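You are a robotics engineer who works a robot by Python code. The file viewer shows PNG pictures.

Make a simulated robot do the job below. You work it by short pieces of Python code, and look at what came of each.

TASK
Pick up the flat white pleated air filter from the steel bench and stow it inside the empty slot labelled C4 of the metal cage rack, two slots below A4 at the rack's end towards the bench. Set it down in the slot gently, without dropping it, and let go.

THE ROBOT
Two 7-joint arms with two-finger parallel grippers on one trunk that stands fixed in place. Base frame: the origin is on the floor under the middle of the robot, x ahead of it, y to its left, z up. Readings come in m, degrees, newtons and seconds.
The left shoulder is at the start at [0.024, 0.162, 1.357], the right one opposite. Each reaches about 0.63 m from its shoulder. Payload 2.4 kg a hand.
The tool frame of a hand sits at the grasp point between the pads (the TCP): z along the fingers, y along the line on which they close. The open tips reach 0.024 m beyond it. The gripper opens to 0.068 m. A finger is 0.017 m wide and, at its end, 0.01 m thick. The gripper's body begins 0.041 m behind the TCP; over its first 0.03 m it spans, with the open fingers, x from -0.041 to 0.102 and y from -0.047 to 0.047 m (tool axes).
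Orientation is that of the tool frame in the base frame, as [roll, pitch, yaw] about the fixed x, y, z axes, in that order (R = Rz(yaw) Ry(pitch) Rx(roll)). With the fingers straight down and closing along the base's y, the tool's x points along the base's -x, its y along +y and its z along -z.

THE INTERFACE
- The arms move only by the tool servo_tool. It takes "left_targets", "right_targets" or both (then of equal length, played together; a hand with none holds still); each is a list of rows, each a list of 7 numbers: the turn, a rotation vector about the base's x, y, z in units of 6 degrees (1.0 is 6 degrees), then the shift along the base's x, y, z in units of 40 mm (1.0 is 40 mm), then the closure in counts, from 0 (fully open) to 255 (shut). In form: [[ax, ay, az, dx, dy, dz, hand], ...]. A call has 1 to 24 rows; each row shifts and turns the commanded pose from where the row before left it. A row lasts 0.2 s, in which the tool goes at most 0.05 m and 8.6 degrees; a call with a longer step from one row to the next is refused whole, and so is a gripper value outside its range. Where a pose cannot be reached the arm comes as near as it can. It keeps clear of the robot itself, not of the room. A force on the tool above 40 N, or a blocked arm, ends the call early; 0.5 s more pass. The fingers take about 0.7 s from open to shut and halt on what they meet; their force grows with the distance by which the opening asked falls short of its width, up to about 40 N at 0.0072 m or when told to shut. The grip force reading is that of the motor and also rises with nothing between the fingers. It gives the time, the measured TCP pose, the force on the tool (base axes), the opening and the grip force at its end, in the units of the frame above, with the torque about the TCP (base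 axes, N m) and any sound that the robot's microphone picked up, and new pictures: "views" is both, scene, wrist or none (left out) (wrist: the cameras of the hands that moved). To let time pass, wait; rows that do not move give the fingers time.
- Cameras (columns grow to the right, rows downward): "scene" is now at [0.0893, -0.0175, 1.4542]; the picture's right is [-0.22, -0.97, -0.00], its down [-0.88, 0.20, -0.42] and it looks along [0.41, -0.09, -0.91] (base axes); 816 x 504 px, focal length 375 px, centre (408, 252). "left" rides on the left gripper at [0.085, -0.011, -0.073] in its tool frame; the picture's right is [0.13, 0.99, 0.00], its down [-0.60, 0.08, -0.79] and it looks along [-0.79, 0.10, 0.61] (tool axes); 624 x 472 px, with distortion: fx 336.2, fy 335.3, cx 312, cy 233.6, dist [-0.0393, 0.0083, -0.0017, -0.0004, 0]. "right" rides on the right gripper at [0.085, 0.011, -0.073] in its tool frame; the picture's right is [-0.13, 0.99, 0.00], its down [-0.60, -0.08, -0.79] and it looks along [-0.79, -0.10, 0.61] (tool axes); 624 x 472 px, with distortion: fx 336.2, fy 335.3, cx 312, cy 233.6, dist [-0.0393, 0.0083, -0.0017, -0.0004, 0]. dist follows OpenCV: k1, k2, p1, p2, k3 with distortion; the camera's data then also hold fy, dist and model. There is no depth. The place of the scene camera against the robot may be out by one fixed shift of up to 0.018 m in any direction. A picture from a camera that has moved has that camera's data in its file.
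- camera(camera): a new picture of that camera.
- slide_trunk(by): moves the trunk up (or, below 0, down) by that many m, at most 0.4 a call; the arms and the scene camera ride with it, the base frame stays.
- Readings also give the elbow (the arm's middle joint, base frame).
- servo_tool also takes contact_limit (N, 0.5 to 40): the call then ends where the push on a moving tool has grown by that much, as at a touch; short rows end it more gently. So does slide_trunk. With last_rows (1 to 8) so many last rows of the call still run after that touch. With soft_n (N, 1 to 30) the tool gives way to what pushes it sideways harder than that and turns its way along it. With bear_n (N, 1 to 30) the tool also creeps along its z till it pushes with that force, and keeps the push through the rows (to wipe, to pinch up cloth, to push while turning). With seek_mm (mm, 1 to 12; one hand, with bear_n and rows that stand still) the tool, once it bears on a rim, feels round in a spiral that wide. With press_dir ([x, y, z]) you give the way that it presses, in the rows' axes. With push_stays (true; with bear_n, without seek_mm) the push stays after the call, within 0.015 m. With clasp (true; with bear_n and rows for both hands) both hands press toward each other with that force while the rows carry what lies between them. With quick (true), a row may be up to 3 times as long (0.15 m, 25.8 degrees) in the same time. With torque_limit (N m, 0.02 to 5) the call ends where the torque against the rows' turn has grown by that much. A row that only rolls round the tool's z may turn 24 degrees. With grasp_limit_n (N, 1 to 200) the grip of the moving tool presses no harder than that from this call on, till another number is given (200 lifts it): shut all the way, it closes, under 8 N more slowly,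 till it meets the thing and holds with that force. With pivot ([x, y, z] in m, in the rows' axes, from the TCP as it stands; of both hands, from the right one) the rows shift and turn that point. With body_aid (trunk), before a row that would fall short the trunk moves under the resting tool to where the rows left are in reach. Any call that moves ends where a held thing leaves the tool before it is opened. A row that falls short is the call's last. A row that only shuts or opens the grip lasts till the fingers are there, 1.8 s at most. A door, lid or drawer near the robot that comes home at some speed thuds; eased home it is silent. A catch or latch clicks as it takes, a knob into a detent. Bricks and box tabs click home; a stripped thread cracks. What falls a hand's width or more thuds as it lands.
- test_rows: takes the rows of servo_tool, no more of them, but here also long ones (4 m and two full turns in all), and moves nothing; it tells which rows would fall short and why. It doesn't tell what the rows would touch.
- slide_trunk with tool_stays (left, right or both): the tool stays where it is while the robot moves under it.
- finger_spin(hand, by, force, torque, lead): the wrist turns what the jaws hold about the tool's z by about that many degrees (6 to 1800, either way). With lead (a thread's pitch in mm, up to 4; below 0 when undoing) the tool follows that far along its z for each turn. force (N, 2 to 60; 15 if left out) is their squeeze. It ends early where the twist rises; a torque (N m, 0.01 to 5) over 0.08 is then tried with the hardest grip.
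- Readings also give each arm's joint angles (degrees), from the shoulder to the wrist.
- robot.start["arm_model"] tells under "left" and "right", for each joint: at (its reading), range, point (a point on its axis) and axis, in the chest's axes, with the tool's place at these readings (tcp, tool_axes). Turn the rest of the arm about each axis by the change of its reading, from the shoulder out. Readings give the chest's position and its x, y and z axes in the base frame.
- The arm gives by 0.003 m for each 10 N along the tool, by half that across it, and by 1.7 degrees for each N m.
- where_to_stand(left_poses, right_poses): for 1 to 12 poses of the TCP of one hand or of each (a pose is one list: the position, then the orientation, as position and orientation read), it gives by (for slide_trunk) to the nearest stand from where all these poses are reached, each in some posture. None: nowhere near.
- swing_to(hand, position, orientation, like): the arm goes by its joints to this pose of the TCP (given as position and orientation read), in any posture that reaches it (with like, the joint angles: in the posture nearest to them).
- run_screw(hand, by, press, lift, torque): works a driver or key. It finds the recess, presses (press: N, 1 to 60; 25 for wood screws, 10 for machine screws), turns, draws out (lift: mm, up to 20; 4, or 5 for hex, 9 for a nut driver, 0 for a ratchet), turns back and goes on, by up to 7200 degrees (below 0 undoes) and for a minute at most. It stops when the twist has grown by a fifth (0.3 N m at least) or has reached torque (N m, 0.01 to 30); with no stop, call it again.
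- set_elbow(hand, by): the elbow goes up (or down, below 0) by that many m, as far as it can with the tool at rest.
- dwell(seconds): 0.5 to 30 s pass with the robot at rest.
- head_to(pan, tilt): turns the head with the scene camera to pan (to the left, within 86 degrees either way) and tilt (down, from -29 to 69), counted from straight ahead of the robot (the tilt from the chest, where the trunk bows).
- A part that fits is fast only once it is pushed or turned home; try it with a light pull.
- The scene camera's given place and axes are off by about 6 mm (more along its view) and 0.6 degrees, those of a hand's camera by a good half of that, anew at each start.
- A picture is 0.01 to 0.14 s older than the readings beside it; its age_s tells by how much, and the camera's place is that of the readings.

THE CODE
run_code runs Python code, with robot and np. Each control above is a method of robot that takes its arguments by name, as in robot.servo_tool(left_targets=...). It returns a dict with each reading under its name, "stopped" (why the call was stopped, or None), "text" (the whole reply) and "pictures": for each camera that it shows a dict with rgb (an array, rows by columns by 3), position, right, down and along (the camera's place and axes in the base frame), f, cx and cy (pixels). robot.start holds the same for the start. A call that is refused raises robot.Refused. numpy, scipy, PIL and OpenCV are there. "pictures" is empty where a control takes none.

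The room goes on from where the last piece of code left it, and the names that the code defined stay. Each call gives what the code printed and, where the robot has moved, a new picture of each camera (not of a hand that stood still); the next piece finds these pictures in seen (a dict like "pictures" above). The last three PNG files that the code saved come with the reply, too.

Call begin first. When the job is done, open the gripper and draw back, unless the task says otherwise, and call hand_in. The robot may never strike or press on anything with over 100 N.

Request:
begin()

```text
The code runs in /workdir/runs/start0.
t: 0.0
left_position: [0.2075, 0.1145, 1.0106]
left_orientation: [179.9, -0.1, -180.0]
left_contact_force: [-0.5, 0.6, 0.5]
left_torque: [0.0, -0.01, -0.01]
left_finger_gap: 0.0678
left_grip_force: 0.1
left_joint angles: [-13.2, -3.3, -10.1, 125.6, -6.1, -112.1, 6.7]
left_elbow: [-0.0102, 0.1416, 1.1167]
right_position: [0.4019, -0.2095, 1.2093]
right_orientation: [179.9, 0.0, 180.0]
right_contact_force: [0.3, -0.7, -0.7]
right_torque: [-0.03, 0.0, -0.01]
right_finger_gap: 0.0682
right_grip_force: 0.0
right_joint angles: [84.4, 46.2, -75.5, 84.0, -95.6, 99.1, -143.3]
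right_elbow: [0.2049, -0.317, 1.3423]
trunk travel left (down, up): [-0.57, 0.28]
chest position: [0.0079, -0.0014, 1.3576]
chest axes: [[0.9998, 0.0, -0.0187], [0.0, 1.0, 0.0011], [0.0187, -0.0011, 0.9998]]
head pan, tilt: [-13.0, 64.9]
at 0 s; pictures: scene, right, left
```

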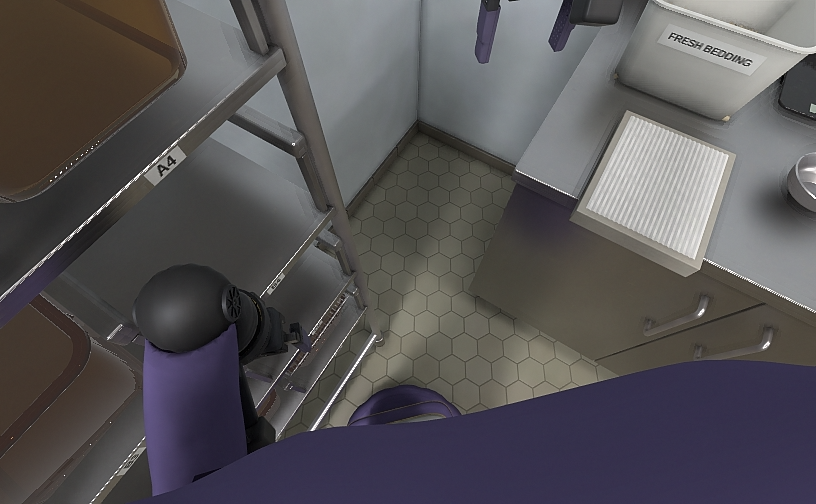

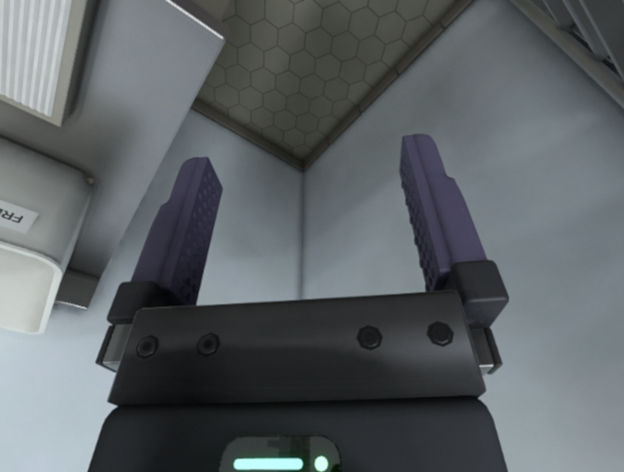

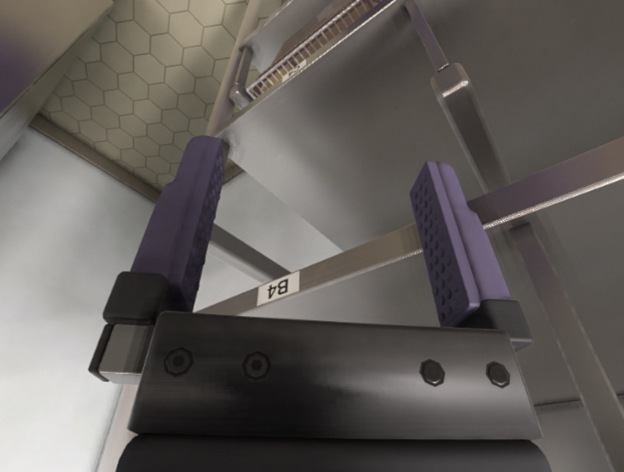

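```python
import json, numpy as np, cv2
from PIL import Image
s=robot.start
for k,v in s.items():
    if k not in('pictures','text'): print(k,v)
for n,p in s['pictures'].items():
    print(n,{k:v for k,v in p.items() if k!='rgb'})
im=Image.fromarray(s['pictures']['scene']['rgb']); im.resize((1632,1008),Image.LANCZOS).save('s0.png')
```

```text
stopped None
t 0.0
left_position [0.2075, 0.1145, 1.0106]
left_orientation [179.9, -0.1, -180.0]
left_contact_force [-0.5, 0.6, 0.5]
left_torque [0.0, -0.01, -0.01]
left_finger_gap 0.0678
left_grip_force 0.1
left_joint angles [-13.2, -3.3, -10.1, 125.6, -6.1, -112.1, 6.7]
left_elbow [-0.0102, 0.1416, 1.1167]
right_position [0.4019, -0.2095, 1.2093]
right_orientation [179.9, 0.0, 180.0]
right_contact_force [0.3, -0.7, -0.7]
right_torque [-0.03, 0.0, -0.01]
right_finger_gap 0.0682
right_grip_force 0.0
right_joint angles [84.4, 46.2, -75.5, 84.0, -95.6, 99.1, -143.3]
right_elbow [0.2049, -0.317, 1.3423]
trunk travel left (down, up) [-0.57, 0.28]
chest position [0.0079, -0.0014, 1.3576]
chest axes [[0.9998, 0.0, -0.0187], [0.0, 1.0, 0.0011], [0.0187, -0.0011, 0.9998]]
head pan, tilt [-13.0, 64.9]
arm_model {'left': {'at': [-13.16, -3.32, -10.12, 125.61, -6.08, -112.06, 6.74], 'range': [[-66.0, 170.0], [-23.0, 147.0], [-147.0, 147.0], [2.0, 144.0], [-164.0, 164.0], [-115.0, 115.0], [-172.0, 172.0]], 'point': [[0.0154, 0.1026, 0.0002], [0.0154, 0.1637, 0.0001], [-0.0007, 0.1595, -0.0697], [-0.013, 0.145, -0.2381], [0.0613, 0.1334, -0.2341], [0.1983, 0.1171, -0.1748], [0.1995, 0.1171, -0.2298]], 'axis': [[0.0, -1.0, 0.0011], [0.9745, -0.0003, -0.2244], [0.224, 0.059, 0.9728], [-0.1585, -0.9827, 0.0961], [-0.9122, 0.1085, -0.395], [-0.1176, -0.9931, -0.0012], [-0.0211, 0.0013, 0.9998]], 'slides': [False, False, False, False, False, False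, False], 'tcp': [0.2018, 0.1169, -0.3408], 'tool_axes': [[-0.9998, 0.0002, -0.0211], [0.0002, 1.0, -0.0013], [0.0211, -0.0013, -0.9998]]}, 'right': {'at': [84.43, 46.24, -75.53, 84.0, -95.6, 99.11, -143.29], 'range': [[-66.0, 170.0], [-23.0, 147.0], [-147.0, 147.0], [2.0, 144.0], [-164.0, 164.0], [-115.0, 115.0], [-172.0, 172.0]], 'point': [[0.0154, -0.0996, 0.0004], [0.0154, -0.1607, 0.0005], [0.0648, -0.2126, -0.0041], [0.1989, -0.316, -0.0101], [0.2706, -0.2949, 0.0001], [0.3888, -0.2062, 0.0264], [0.39, -0.2063, -0.0286]], 'axis': [[0.0, -1.0, 0.0011], [-0.0937, -0.0011, -0.9956], [0.6885, -0.7224, -0.064], [-0.089, -0.1718, 0.9811], [0.7878, 0.5906, 0.1749], [-0.5979, 0.8015, -0.0134], [0.0215, -0.0007, -0.9998]], 'slides': [False, False, False, False, False, False, False], 'tcp': [0.3924, -0.2064, -0.1396], 'tool_axes': [[-0.9998, -0.0004, -0.0215], [-0.0003, 1.0, -0.0007], [0.0215, -0.0007, -0.9998]]}}
scene {'position': array([ 0.0893, -0.0175,  1.4542]), 'right': array([-2.246e-01, -9.744e-01, -3.000e-04]), 'down': array([-0.8836,  0.2038, -0.4215]), 'along': array([ 0.4108, -0.0944, -0.9068]), 'f': 374.6, 'cx': 408.0, 'cy': 252.0, 'age_s': 0.04}
right {'position': array([ 0.3168, -0.1981,  1.2814]), 'right': array([0.1297, 0.9916, 0.003 ]), 'down': array([ 0.6052, -0.0816,  0.7919]), 'along': array([ 0.7854, -0.1009, -0.6107]), 'f': 336.2, 'cx': 312.0, 'cy': 233.6, 'fy': 335.3, 'dist': array([-0.0393,  0.0083, -0.0017, -0.0004,  0.    ]), 'model': 'radial', 'age_s': 0.02}
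left {'position': array([0.1226, 0.1028, 1.0858]), 'right': array([-0.1294,  0.9915,  0.0016]), 'down': array([0.6042, 0.0776, 0.793 ]), 'along': array([ 0.7862,  0.1037, -0.6091]), 'f': 336.2, 'cx': 312.0, 'cy': 233.6, 'fy': 335.3, 'dist': array([-0.0393,  0.0083, -0.0017, -0.0004,  0.    ]), 'model': 'radial', 'age_s': 0.037}
at 0 s; pictures: s0.png
```

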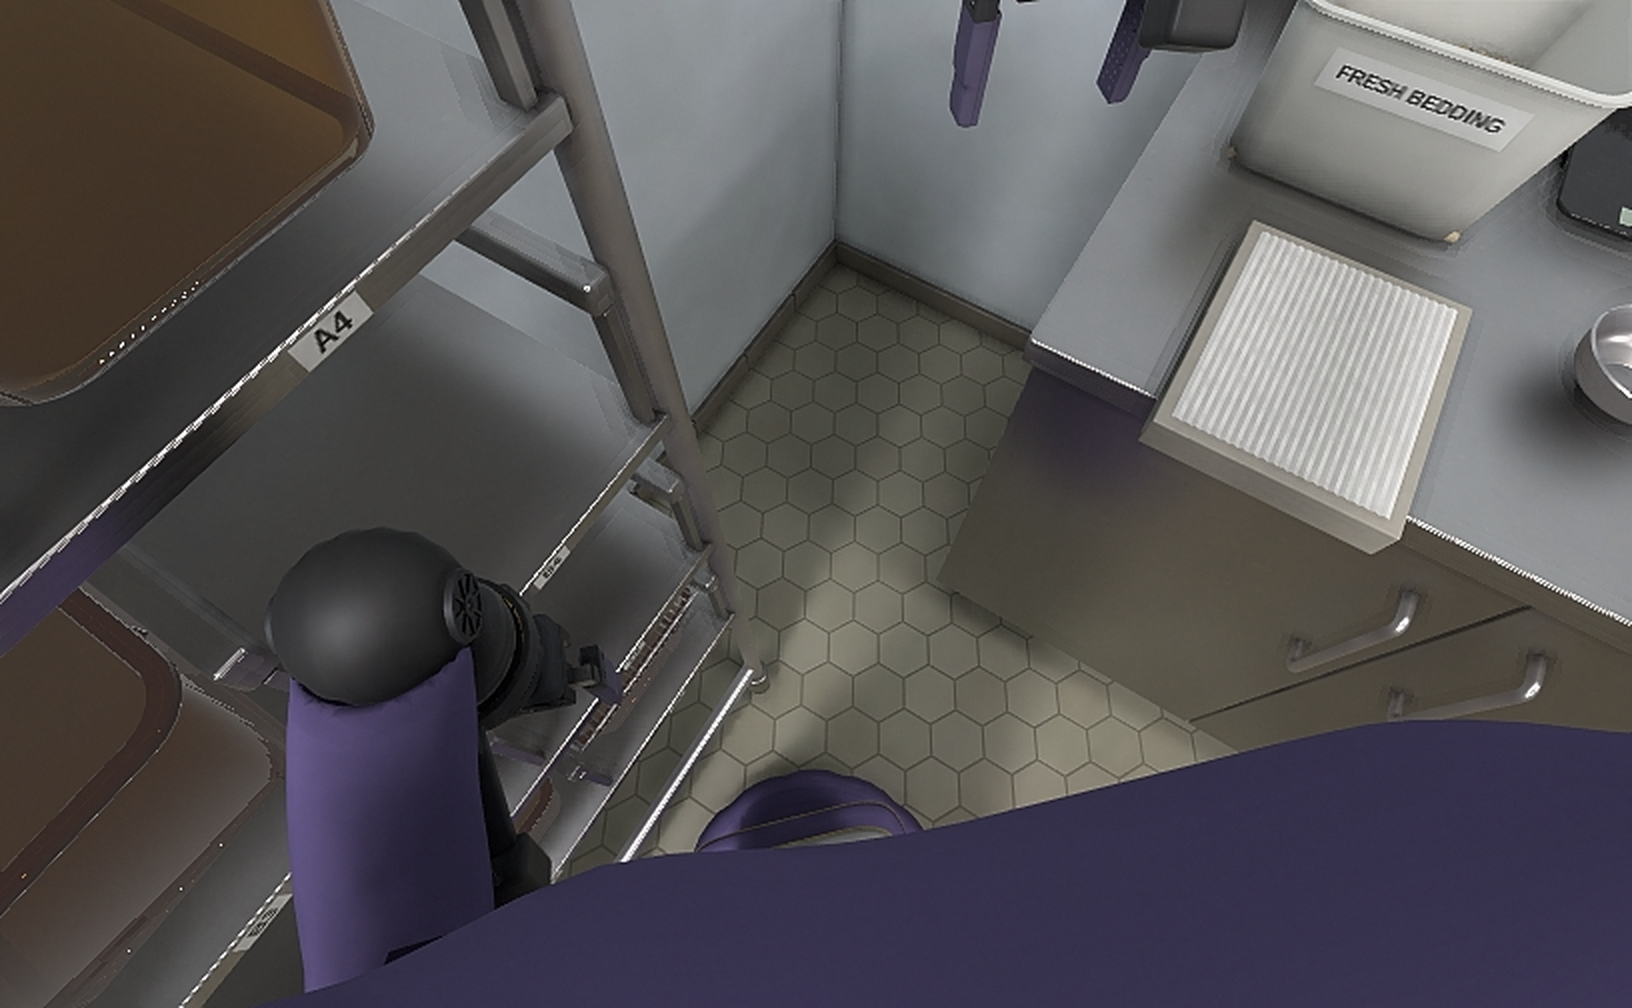

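```python
V={}
V['s0']=s['pictures']['scene']; V['l0']=s['pictures']['left']; V['r0']=s['pictures']['right']
def save(p,name,sc=2):
    im=Image.fromarray(p['rgb']); im.resize((int(im.width*sc),int(im.height*sc)),Image.LANCZOS).save(name+'.png')
def head(name,pan,tilt,sv=True):
    r=robot.head_to(pan=pan,tilt=tilt); V[name]=r['pictures']['scene']
    if sv: save(V[name],name)
    print(name,{k:v for k,v in V[name].items() if k!='rgb'})
    return r
r=head('s1',35,45)
r=head('s2',-45,50)
r=head('s3',5,25)
print(r['text'])
```

```text
s1 {'position': array([0.1008, 0.0548, 1.484 ]), 'right': array([ 0.573 , -0.8195, -0.0028]), 'down': array([-0.581 , -0.4038, -0.7067]), 'along': array([ 0.578 ,  0.4066, -0.7075]), 'f': 374.6, 'cx': 408.0, 'cy': 252.0, 'age_s': 0.027}
s2 {'position': array([ 0.0854, -0.0669,  1.4753]), 'right': array([-0.7072, -0.707 ,  0.0016]), 'down': array([-0.5445,  0.5431, -0.6392]), 'along': array([ 0.451 , -0.4529, -0.7691]), 'f': 374.6, 'cx': 408.0, 'cy': 252.0, 'age_s': 0.049}
s3 {'position': array([0.1337, 0.0081, 1.5209]), 'right': array([ 0.0862, -0.9963, -0.0014]), 'down': array([-0.4256, -0.0356, -0.9042]), 'along': array([ 0.9008,  0.0785, -0.4271]), 'f': 374.6, 'cx': 408.0, 'cy': 252.0, 'age_s': 0.022}
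t: 5.1
left_position: [0.2079, 0.1142, 1.0108]
left_orientation: [179.9, -0.1, -180.0]
left_contact_force: [-0.2, 0.1, 0.3]
left_torque: [-0.02, 0.02, 0.01]
left_finger_gap: 0.0678
left_grip_force: 0.0
left_joint angles: [-13.0, -3.4, -10.2, 125.5, -6.2, -112.2, 6.8]
left_elbow: [-0.008, 0.1437, 1.1199]
right_position: [0.4019, -0.2095, 1.2094]
right_orientation: [179.9, -0.1, 180.0]
right_contact_force: [0.3, 0.2, -0.2]
right_torque: [-0.01, -0.03, 0.04]
right_finger_gap: 0.0682
right_grip_force: 0.0
right_joint angles: [84.4, 46.2, -75.5, 83.9, -95.5, 99.1, -143.3]
right_elbow: [0.2049, -0.317, 1.3423]
trunk travel left (down, up): [-0.57, 0.28]
chest position: [0.008, -0.0014, 1.3576]
chest axes: [[0.9998, 0.0, -0.0188], [0.0, 1.0, 0.0011], [0.0188, -0.0011, 0.9998]]
head pan, tilt: [4.9, 25.1]
at 5 s; pictures: scene, s1.png, s2.png, s3.png
```

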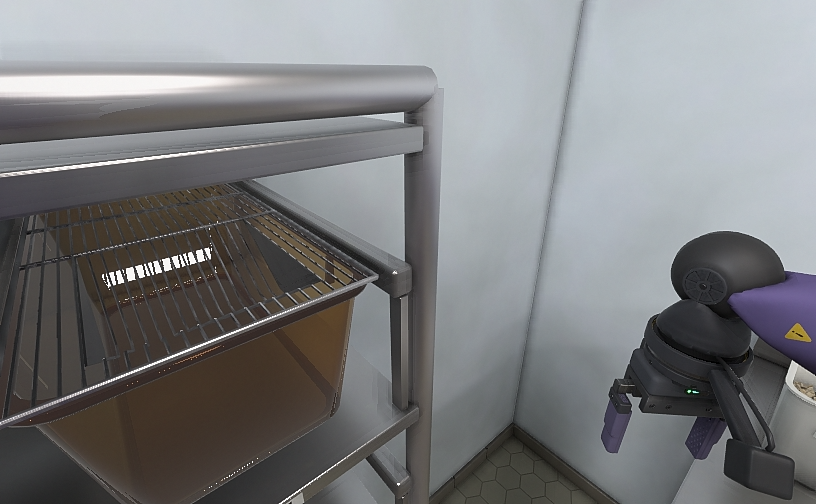

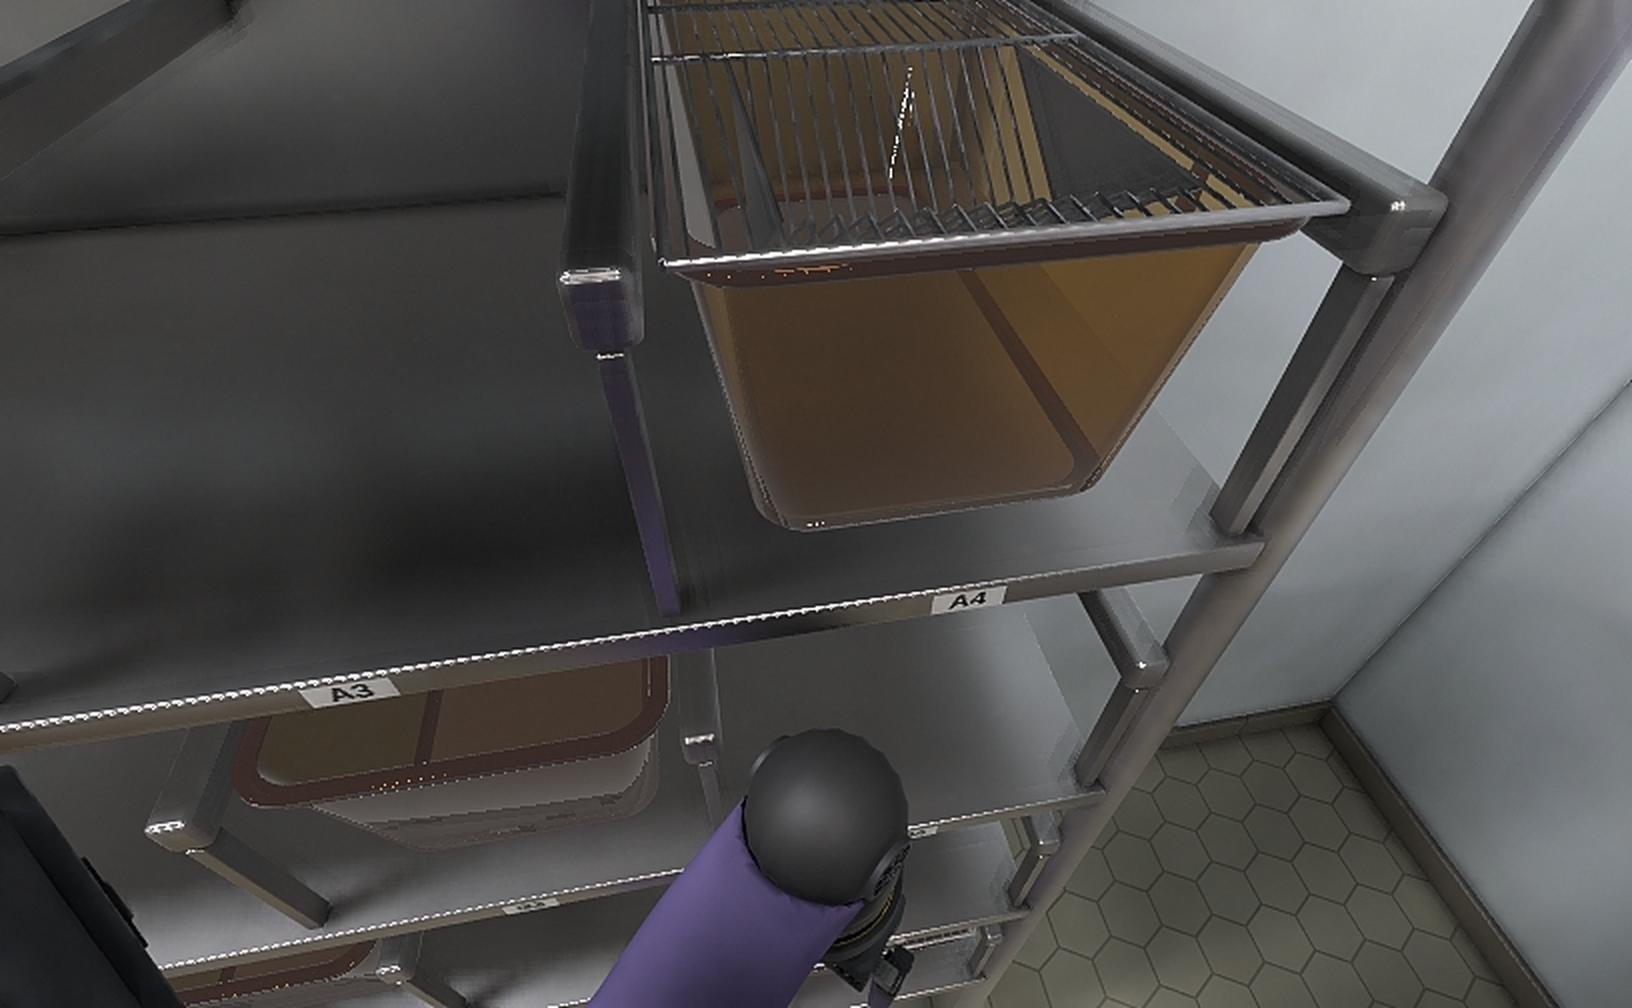

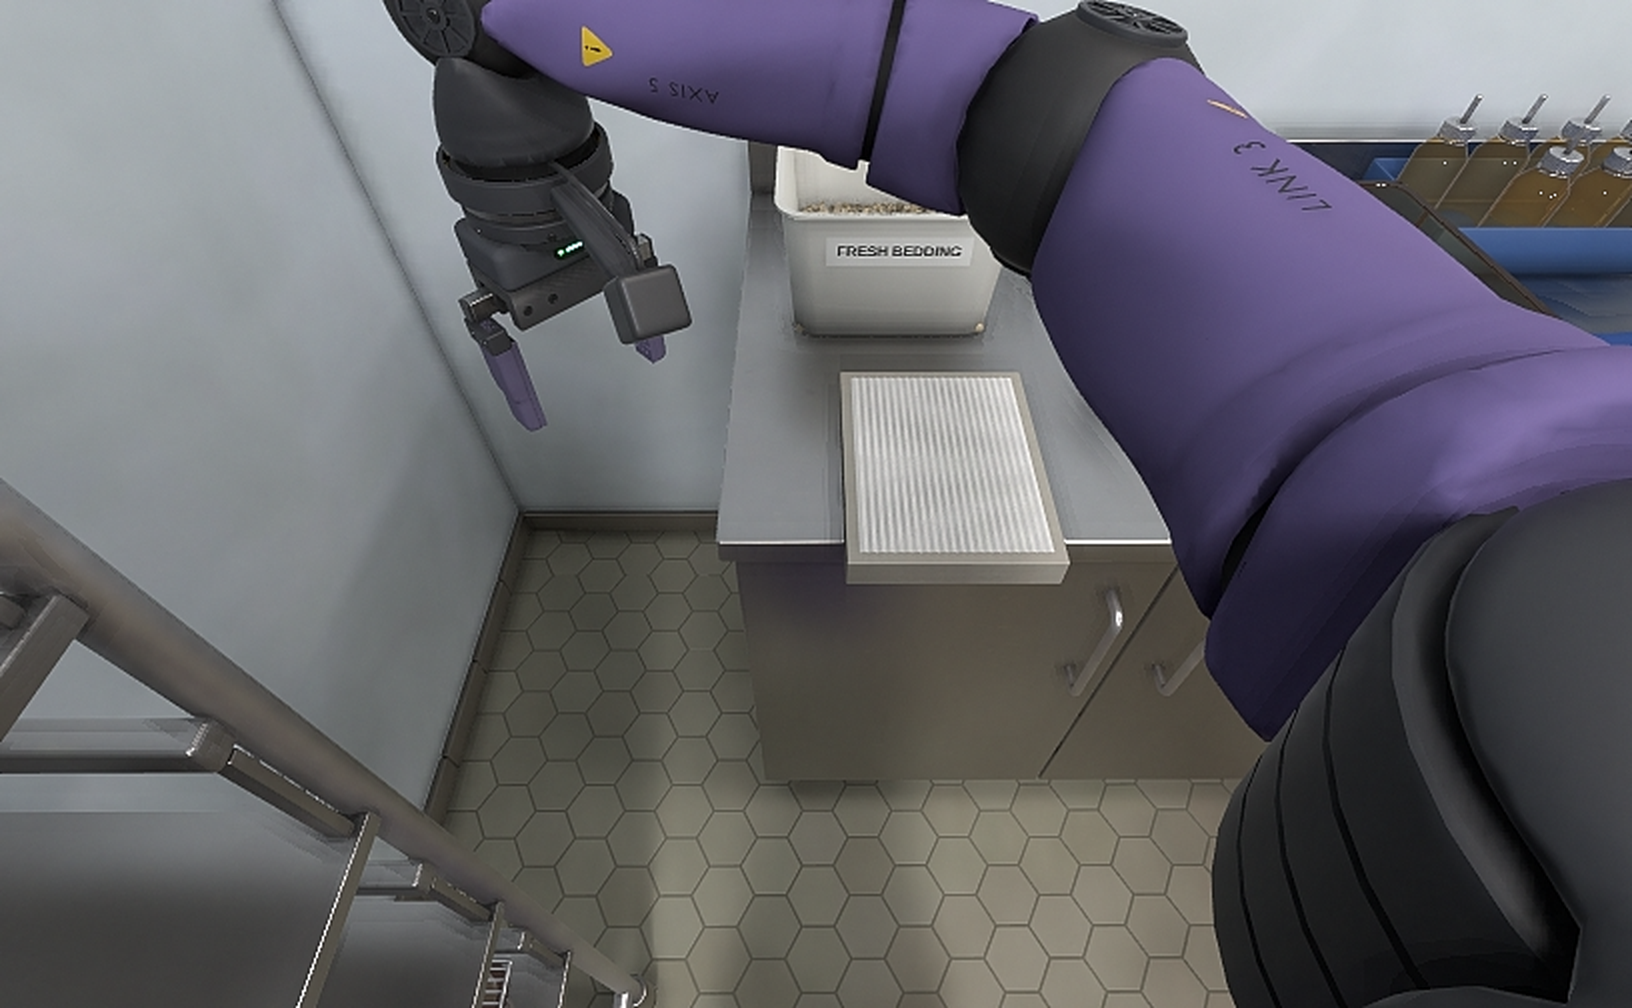

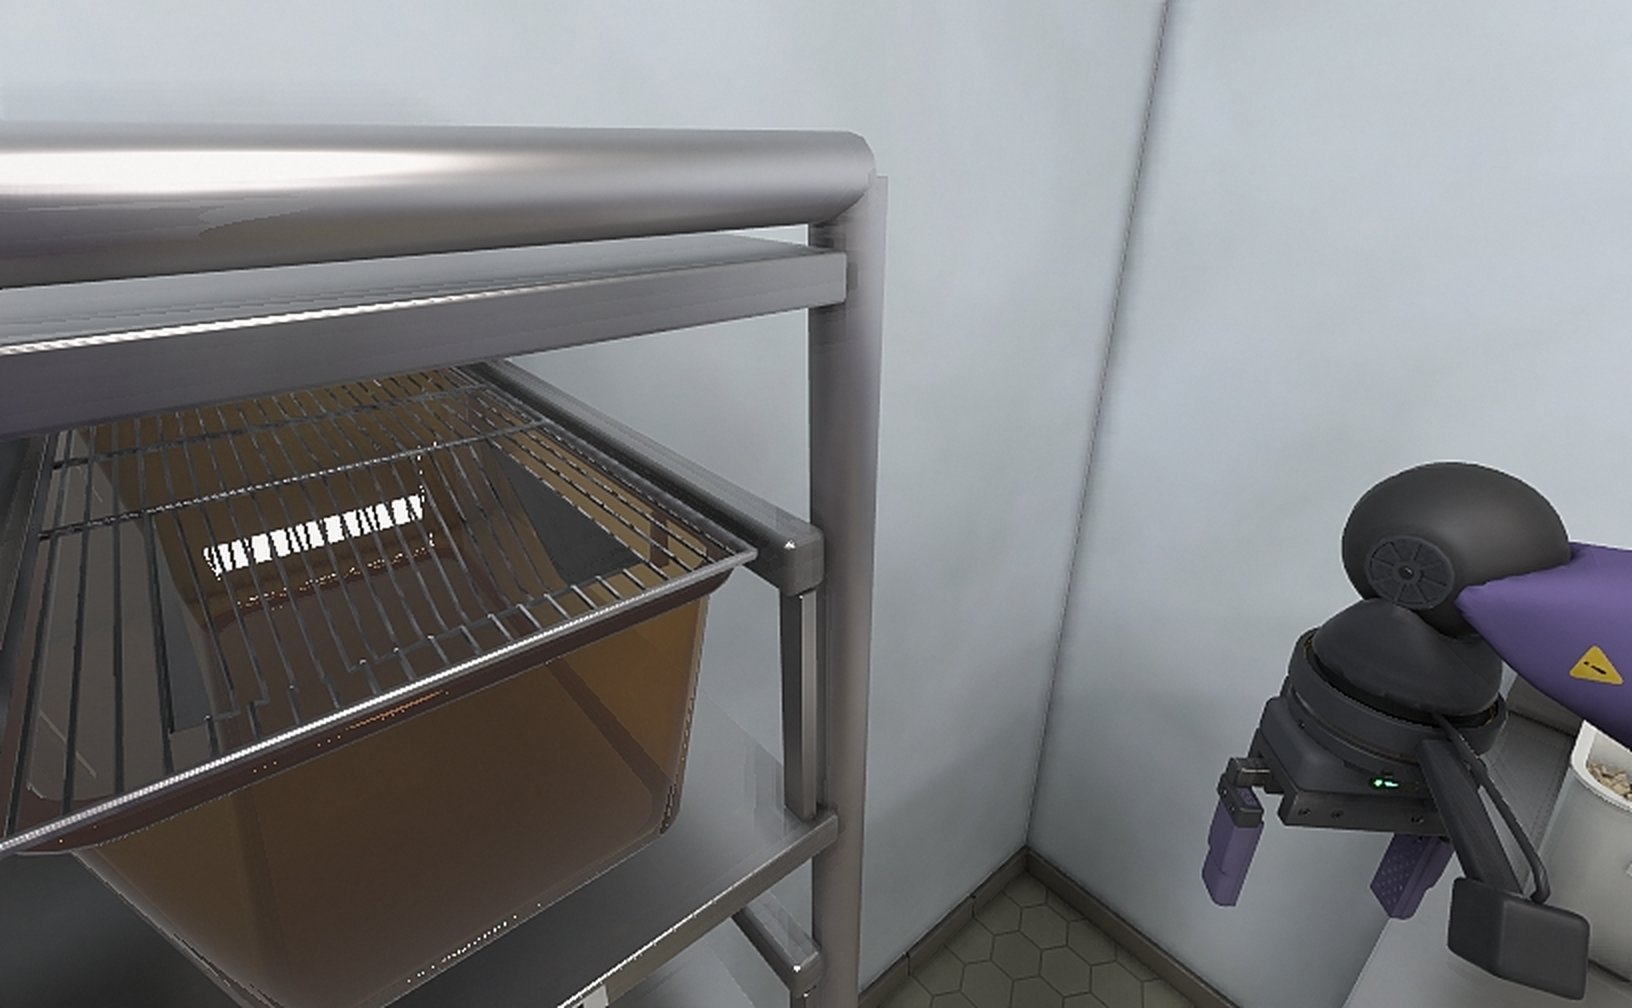

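```python
from scipy.spatial.transform import Rotation as Ro
np.set_printoptions(precision=4,suppress=True)
def ray(p,u,v):
    if 'dist' in p:
        K=np.array([[p['f'],0,p['cx']],[0,p['fy'],p['cy']],[0,0,1]])
        x,y=cv2.undistortPoints(np.array([[[u,v]]],float),K,np.array(p['dist']))[0,0]
    else: x,y=(u-p['cx'])/p['f'],(v-p['cy'])/p['f']
    d=x*np.array(p['right'])+y*np.array(p['down'])+np.array(p['along'])
    return np.array(p['position']),d/np.linalg.norm(d)
def proj(p,X):
    d=np.array(X)-p['position']; c=np.array([d@p['right'],d@p['down'],d@p['along']])
    if 'dist' in p:
        K=np.array([[p['f'],0,p['cx']],[0,p['fy'],p['cy']],[0,0,1]])
        return cv2.projectPoints(c[None],np.zeros(3),np.zeros(3),K,np.array(p['dist']))[0][0,0]
    return np.array([p['cx']+p['f']*c[0]/c[2],p['cy']+p['f']*c[1]/c[2]])
def tri(obs):
    A=np.zeros((3,3));b=np.zeros(3)
    for n,u,v in obs:
        o,d=ray(V[n],u,v);M=np.eye(3)-np.outer(d,d);A+=M;b+=M@o
    X=np.linalg.solve(A,b)
    return X,[np.round(proj(V[n],X)-[u,v],1).tolist() for n,u,v in obs]
def onz(n,u,v,z):
    o,d=ray(V[n],u,v);return o+d*(z-o[2])/d[2]
U=np.array([1,1,0])/2**.5; W=np.array([1,-1,0])/2**.5; Z=np.array([0,0,1.])
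def room(X): return np.array([X@U,X@W,X[2]])
def base(q): return q[0]*U+q[1]*W+q[2]*Z
def T(name,obs):
    X,e=tri(obs);print(name,X,'room',room(X),e);return X
T('bench corner',[('s0',515.5,170.5),('s2',359.5,271),('r0',223,38)])
T('filter FL',[('s0',626.5,110),('s2',420,186.5),('r0',62,126)])
T('room corner',[('s0',418,121),('s2',261,256),('s3',514,422),('s1',665,351),('r0',303,170)])
T('A4 label',[('s0',165,165),('s1',484,300)])
T('A shelf corner',[('s0',281,47),('s1',630,270),('s3',418,408)])
T('B4 label',[('s0',275,283),('l0',278,289)])
for nm,uv in dict(FL=(420,186.5),FR=(509,186.5),NL=(423.5,281),NR=(534.5,281.5)).items():
    print(nm,room(onz('s2',*uv,0.92)))
for uv in [(383,390),(600,390)]: print(room(onz('s2',*uv,0)))
```

```text
bench corner [ 0.4628 -0.3118  0.8867] room [0.1068 0.5477 0.8867] [[1.8, 0.3], [0.2, 0.3], [3.1, 1.6]]
filter FL [ 0.5113 -0.5277  0.9391] room [-0.0116  0.7347  0.9391] [[0.5, 0.7], [-1.1, 1.3], [-2.1, 2.2]]
room corner [ 1.4729 -0.3908 -0.0205] room [ 0.7652  1.3178 -0.0205] [[0.3, 0.3], [-0.0, 0.8], [-0.8, 1.2], [1.2, 0.7], [0.2, 2.2]]
A4 label [0.2905 0.1123 1.2401] room [0.2848 0.126  1.2401] [[-0.0, 0.5], [0.3, -0.3]]
A shelf corner [0.3817 0.0215 1.2489] room [0.2851 0.2547 1.2489] [[-1.3, 2.1], [2.5, 1.5], [-0.7, -2.1]]
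B4 label [0.2904 0.109  0.9981] room [0.2824 0.1283 0.9981] [[2.8, 0.2], [5.7, 2.7]]
FL [-0.015   0.7613  0.92  ]
FR [-0.2158  0.7616  0.92  ]
NL [-0.016   0.5009  0.92  ]
NR [-0.2169  0.5     0.92  ]
[0.1086 0.6302 0.    ]
[-0.7428  0.6306  0.    ]
at 5 s; pictures: none, as the robot has not moved
```

```python
ST={'r':r}
GR={'left':0,'right':0}
def upd(r):
    ST['r']=r; return r
def pose(h):
    r=ST['r']; return np.array(r[h+'_position']),Ro.from_euler('xyz',r[h+'_orientation'],degrees=True)
def rows_between(p0,R0,p1,R1,g,step=0.03,ang=6,n=None):
    rv=(R1*R0.inv()).as_rotvec(degrees=True); d=np.array(p1)-p0
    if n is None: n=max(1,int(np.ceil(max(np.linalg.norm(d)/step,np.linalg.norm(rv)/ang))))
    return [list(map(float,np.r_[rv/n/6,d/n/0.04,g])) for i in range(n)]
def show(r,h=None):
    for k in ([h] if h else ['left','right']):
        print(k,r[k+'_position'],'room',room(np.array(r[k+'_position'])),r[k+'_orientation'],'F',r[k+'_contact_force'],'T',r[k+'_torque'],'gap',r[k+'_finger_gap'],r[k+'_grip_force'],'\n  q',r[k+'_joint angles'],'elbow room',room(np.array(r[k+'_elbow'])))
    print('stopped',r['stopped'],'chest',r['chest position'],r['chest axes'][2],r['trunk travel left (down, up)'])
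    ex=[l for l in r['text'].split('\n') if not l.startswith(('left_','right_','t:','chest','trunk travel','head pan'))]
    if ex: print(ex)
def run(h,rows,**kw):
    for i in range(0,len(rows),24):
        r=upd(robot.servo_tool(**{h+'_targets':rows[i:i+24]},**kw))
        if r['stopped']: break
    return r
def move(h,p1,R1=None,step=0.03,ang=6,**kw):
    p0,R0=pose(h)
    if R1 is None:R1=R0
    return run(h,rows_between(p0,R0,p1,R1,GR[h],step,ang),**kw)
def snap(name,cam,sc=2,sv=True):
    r=robot.camera(camera=cam); V[name]=r['pictures'][cam]
    if sv: save(V[name],name,sc)
    return V[name]
rows=[[0,0,-7.5/6,0,0,0,0]]*24
print(robot.test_rows(right_targets=rows)['text'])
r=run('right',rows); show(r)
snap('r1','right')
```

```text
every row is in reach
left [0.2079, 0.1143, 1.0108] room [0.2278 0.0662 1.0108] [179.9, -0.1, -180.0] F [-0.3, 0.3, -0.1] T [0.02, -0.02, -0.01] gap 0.0678 0.0 
  q [-13.0, -3.4, -10.2, 125.5, -6.2, -112.2, 6.8] elbow room [ 0.096  -0.1073  1.1199]
right [0.4005, -0.2078, 1.2089] room [0.1363 0.4301 1.2089] [179.8, 0.1, 0.2] F [0.0, -0.1, -0.2] T [0.0, -0.04, -0.01] gap 0.0682 0.2 
  q [80.1, 45.2, -68.5, 84.6, -99.3, 103.1, 36.7] elbow room [-0.0754  0.3706  1.3312]
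stopped None chest [0.0079, -0.0013, 1.3576] [0.0188, -0.001, 0.9998] [-0.57, 0.28]
["right joints allow a turn about the tool's z of: [130.0, -200.0]"]
at 11 s; pictures: scene, right, r1.png
```

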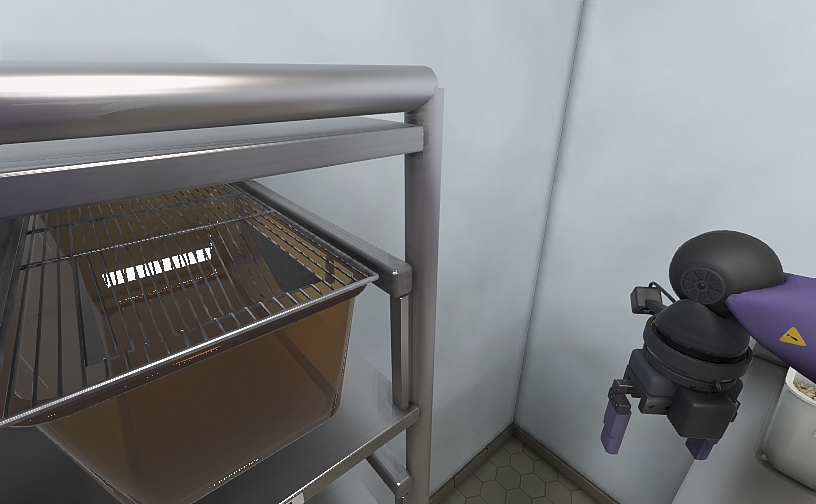

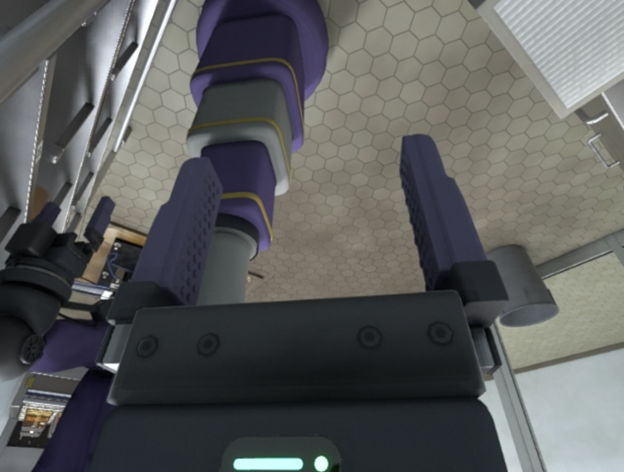

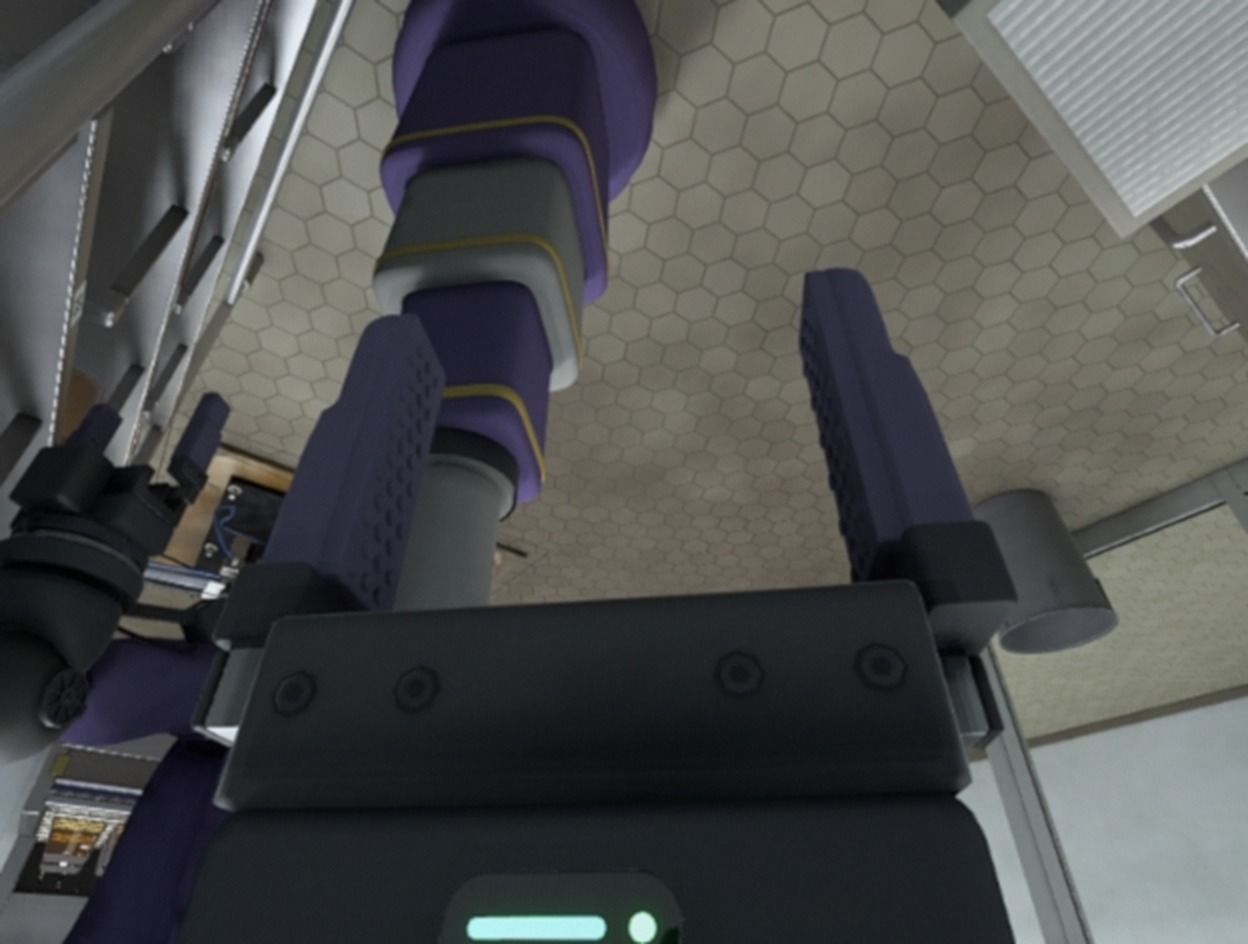

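```python
AM=robot.start['arm_model']
def fk(h,q,r=None,chest=None):
    r=r or ST['r']; m=AM[h]
    C=np.array(r['chest axes']).T; c=np.array(r['chest position']) if chest is None else chest
    R=np.eye(3);t=np.zeros(3);pts=[]
    for i in range(7):
        p=np.array(m['point'][i]);a=np.array(m['axis'][i]);a=a/np.linalg.norm(a)
        pts.append(c+C@(R@p+t))
        Ri=Ro.from_rotvec(a*np.radians(q[i]-m['at'][i])).as_matrix()
        t=R@(p-Ri@p)+t;R=R@Ri
    return c+C@(R@np.array(m['tcp'])+t),C@R@np.array(m['tool_axes']).T,np.array(pts)
for h in('left','right'):
    p,R,pts=fk(h,ST['r'][h+'_joint angles']);print(p,ST['r'][h+'_position'],Ro.from_matrix(R).as_euler('xyz',degrees=True),pts[3],ST['r'][h+'_elbow'])
p0,R0=pose('left')
R1=Ro.from_euler('z',-45,degrees=True)*R0
wps=[(base([0.195,0.04,1.0]),R1),(base([0.185,-0.10,0.92]),R1),(base([0.12,-0.26,0.80]),R1)]
segs=[]
for p,R in wps:
    segs.append(rows_between(p0,R0,p,R,0));p0,R0=p,R
rows=sum(segs,[]);print(len(rows))
print(robot.test_rows(left_targets=rows)['text'])
```

```text
[0.2036 0.1155 1.0134] [0.2079, 0.1143, 1.0108] [ 179.9702    0.0624 -179.975 ] [-0.0089  0.1436  1.1199] [-0.008, 0.1437, 1.1199]
[ 0.3958 -0.2063  1.2115] [0.4005, -0.2078, 1.2089] [179.6813   0.0263   0.1847] [ 0.2076 -0.3146  1.3323] [0.2087, -0.3154, 1.3312]
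22
every row is in reach
at 11 s; pictures: scene
```

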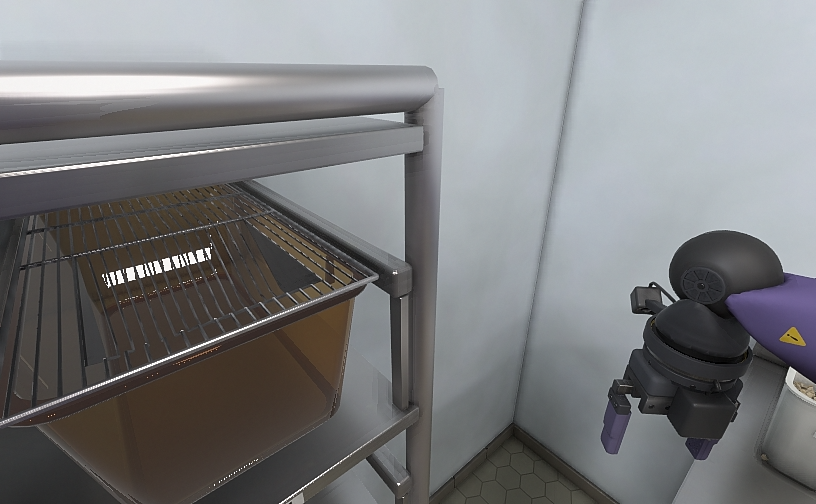

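```python
for sg in segs:
    r=run('left',sg,contact_limit=10); show(r,'left')
    if r['stopped']:break
r=upd(head('s4',25,66))
```

```text
left [0.1647, 0.1116, 1.0022] room [0.1954 0.0375 1.0022] [-179.9, -0.1, 134.9] F [-0.3, 0.9, 0.4] T [0.02, -0.02, 0.02] gap 0.0678 0.1 
  q [-19.7, 13.3, -21.9, 131.3, 4.1, -107.1, -18.7] elbow room [ 0.1228 -0.1701  1.1293]
stopped None chest [0.0076, -0.001, 1.3576] [0.0185, -0.0008, 0.9998] [-0.57, 0.28]
["left joints allow a turn about the tool's z of: [250.0, -40.0]"]
left [0.0576, 0.2038, 0.9223] room [ 0.1848 -0.1034  0.9223] [-179.9, -0.1, 135.0] F [0.2, -0.3, 0.3] T [-0.03, -0.02, 0.0] gap 0.0678 0.0 
  q [-49.5, 28.0, -8.1, 120.6, 11.9, -66.0, -22.8] elbow room [ 0.1042 -0.2785  1.1985]
stopped None chest [0.0067, 0.0008, 1.3568] [0.0177, -0.0001, 0.9998] [-0.57, 0.28]
["left joints allow a turn about the tool's z of: [240.0, -100.0]"]
left [-0.1028, 0.2708, 0.8034] room [ 0.1188 -0.2642  0.8034] [-179.9, -0.1, 135.0] F [-0.3, -0.2, -0.6] T [0.01, 0.0, -0.01] gap 0.0678 0.0 
  q [-46.0, 27.7, -19.6, 61.6, 19.0, -9.5, -30.5] elbow room [ 0.1054 -0.2673  1.1933]
stopped None chest [0.0059, 0.0008, 1.3569] [0.0172, 0.0001, 0.9999] [-0.57, 0.28]
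["left joints allow a turn about the tool's z of: [290.0, -230.0]"]
s4 {'position': array([0.0807, 0.0295, 1.4531]), 'right': array([ 0.4234, -0.906 , -0.0007]), 'down': array([-0.8279, -0.3865, -0.4065]), 'along': array([ 0.368 ,  0.1727, -0.9137]), 'f': 374.6, 'cx': 408.0, 'cy': 252.0, 'age_s': 0.04}
at 31 s; pictures: scene, left, s4.png
```

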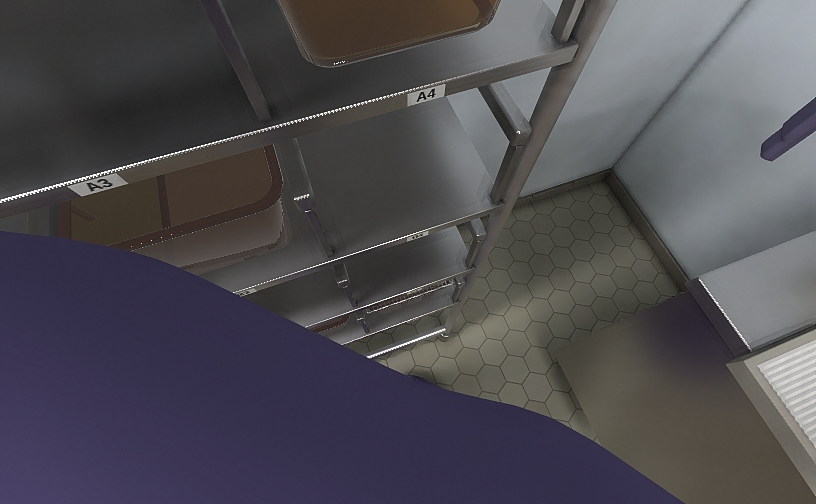

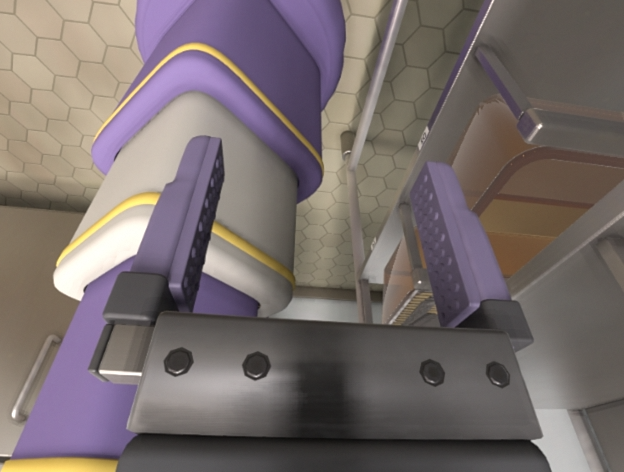

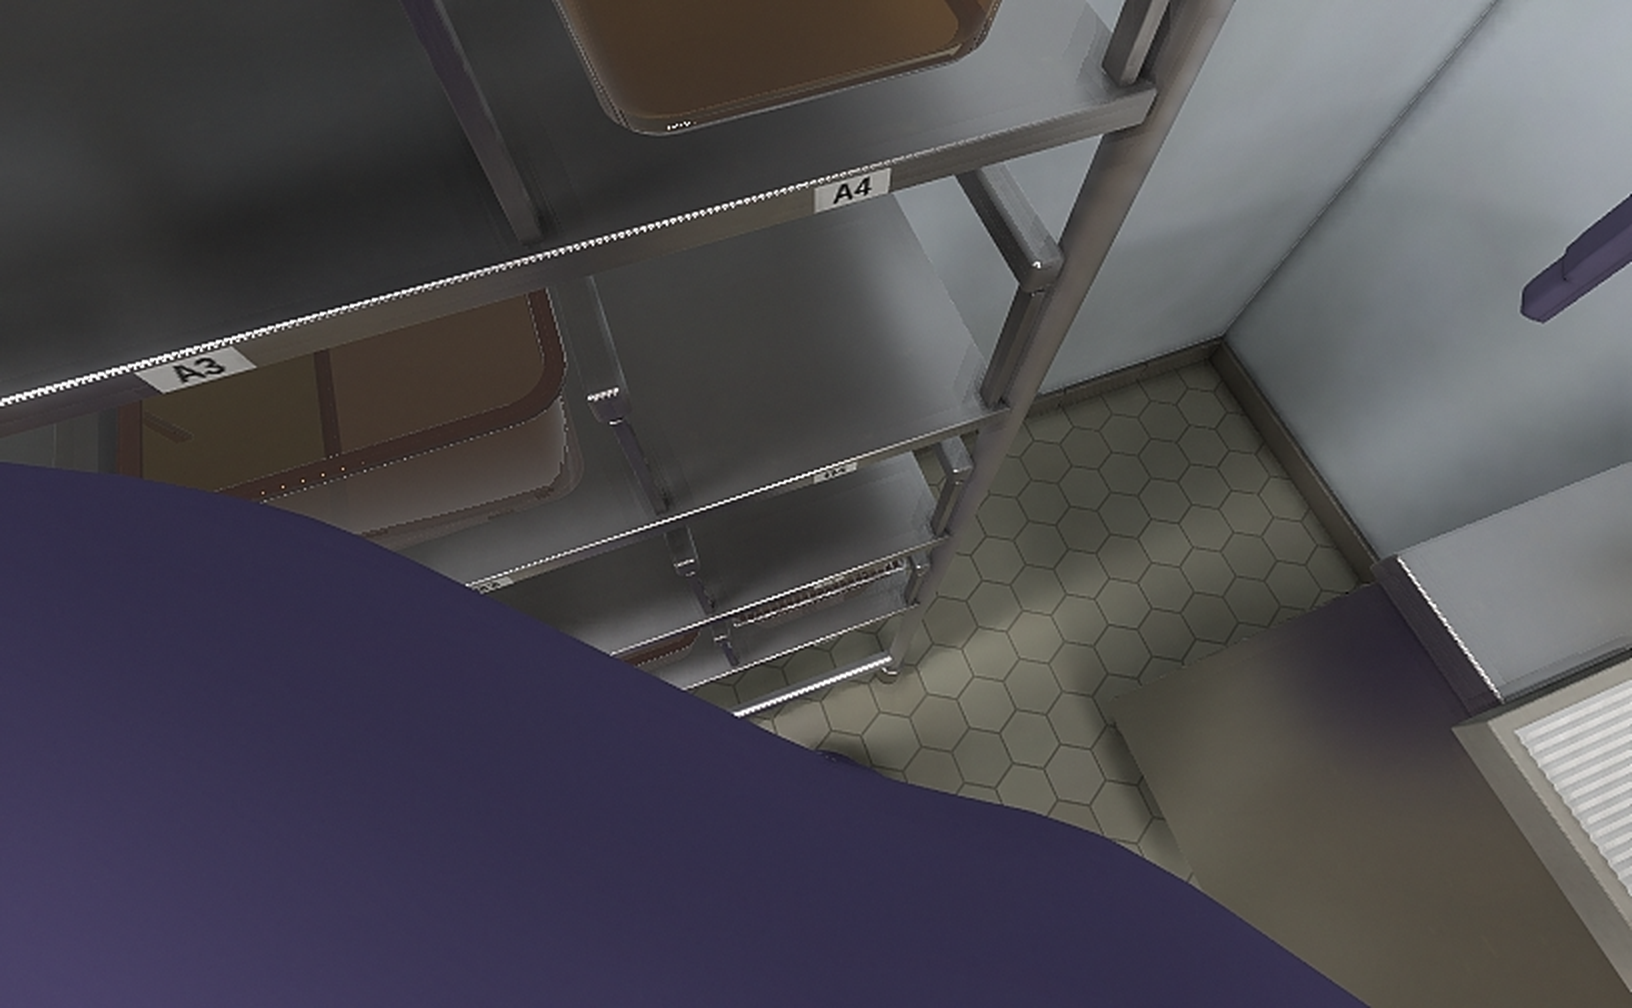

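```python
r=upd(head('s5',25,55,False))
r=upd(robot.slide_trunk(by=-0.15)); show(r)
snap('s6','scene')
r=upd(robot.slide_trunk(by=-0.15)); show(r)
snap('s7','scene')
snap('r2','right');
```

```text
s5 {'position': array([0.0955, 0.0364, 1.4677]), 'right': array([ 0.4234, -0.9059, -0.0007]), 'down': array([-0.7438, -0.3472, -0.5712]), 'along': array([ 0.5172,  0.2424, -0.8208]), 'f': 374.6, 'cx': 408.0, 'cy': 252.0, 'age_s': 0.031}
left [-0.1029, 0.2711, 0.6524] room [ 0.1189 -0.2645  0.6524] [-179.8, 0.0, 134.9] F [0.5, -0.3, -0.7] T [-0.03, 0.02, -0.01] gap 0.0678 0.1 
  q [-42.4, 28.4, -24.0, 58.1, 7.8, -6.3, -16.3] elbow room [ 0.1117 -0.2629  1.0415]
right [0.3995, -0.2066, 1.0598] room [0.1364 0.4286 1.0598] [179.7, 0.1, 0.2] F [-0.3, 0.4, 0.4] T [0.02, 0.03, 0.01] gap 0.0682 0.0 
  q [79.2, 46.2, -64.8, 87.9, -100.6, 104.7, 38.0] elbow room [-0.0759  0.3756  1.1733]
stopped None chest [0.0156, -0.001, 1.2103] [0.056, 0.0, 0.9984] [-0.42, 0.43]
left [-0.1017, 0.2709, 0.5023] room [ 0.1196 -0.2635  0.5023] [-179.8, 0.0, 134.9] F [-0.9, -0.4, 0.5] T [0.0, -0.02, -0.01] gap 0.0678 0.1 
  q [-39.9, 27.2, -22.6, 56.2, 0.5, -3.2, -10.8] elbow room [ 0.1205 -0.2488  0.8903]
right [0.3993, -0.206, 0.9095] room [0.1367 0.428  0.9095] [179.7, 0.1, 0.2] F [0.3, -0.2, -1.0] T [0.0, -0.01, -0.03] gap 0.0682 0.1 
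  q [79.5, 48.7, -58.8, 95.4, -100.9, 108.2, 41.5] elbow room [-0.0755  0.3871  1.0129]
stopped None chest [0.0366, -0.0004, 1.0575] [0.1352, 0.0, 0.9908] [-0.27, 0.58]
at 37 s; pictures: scene, right, left, s6.png, s7.png, r2.png
```

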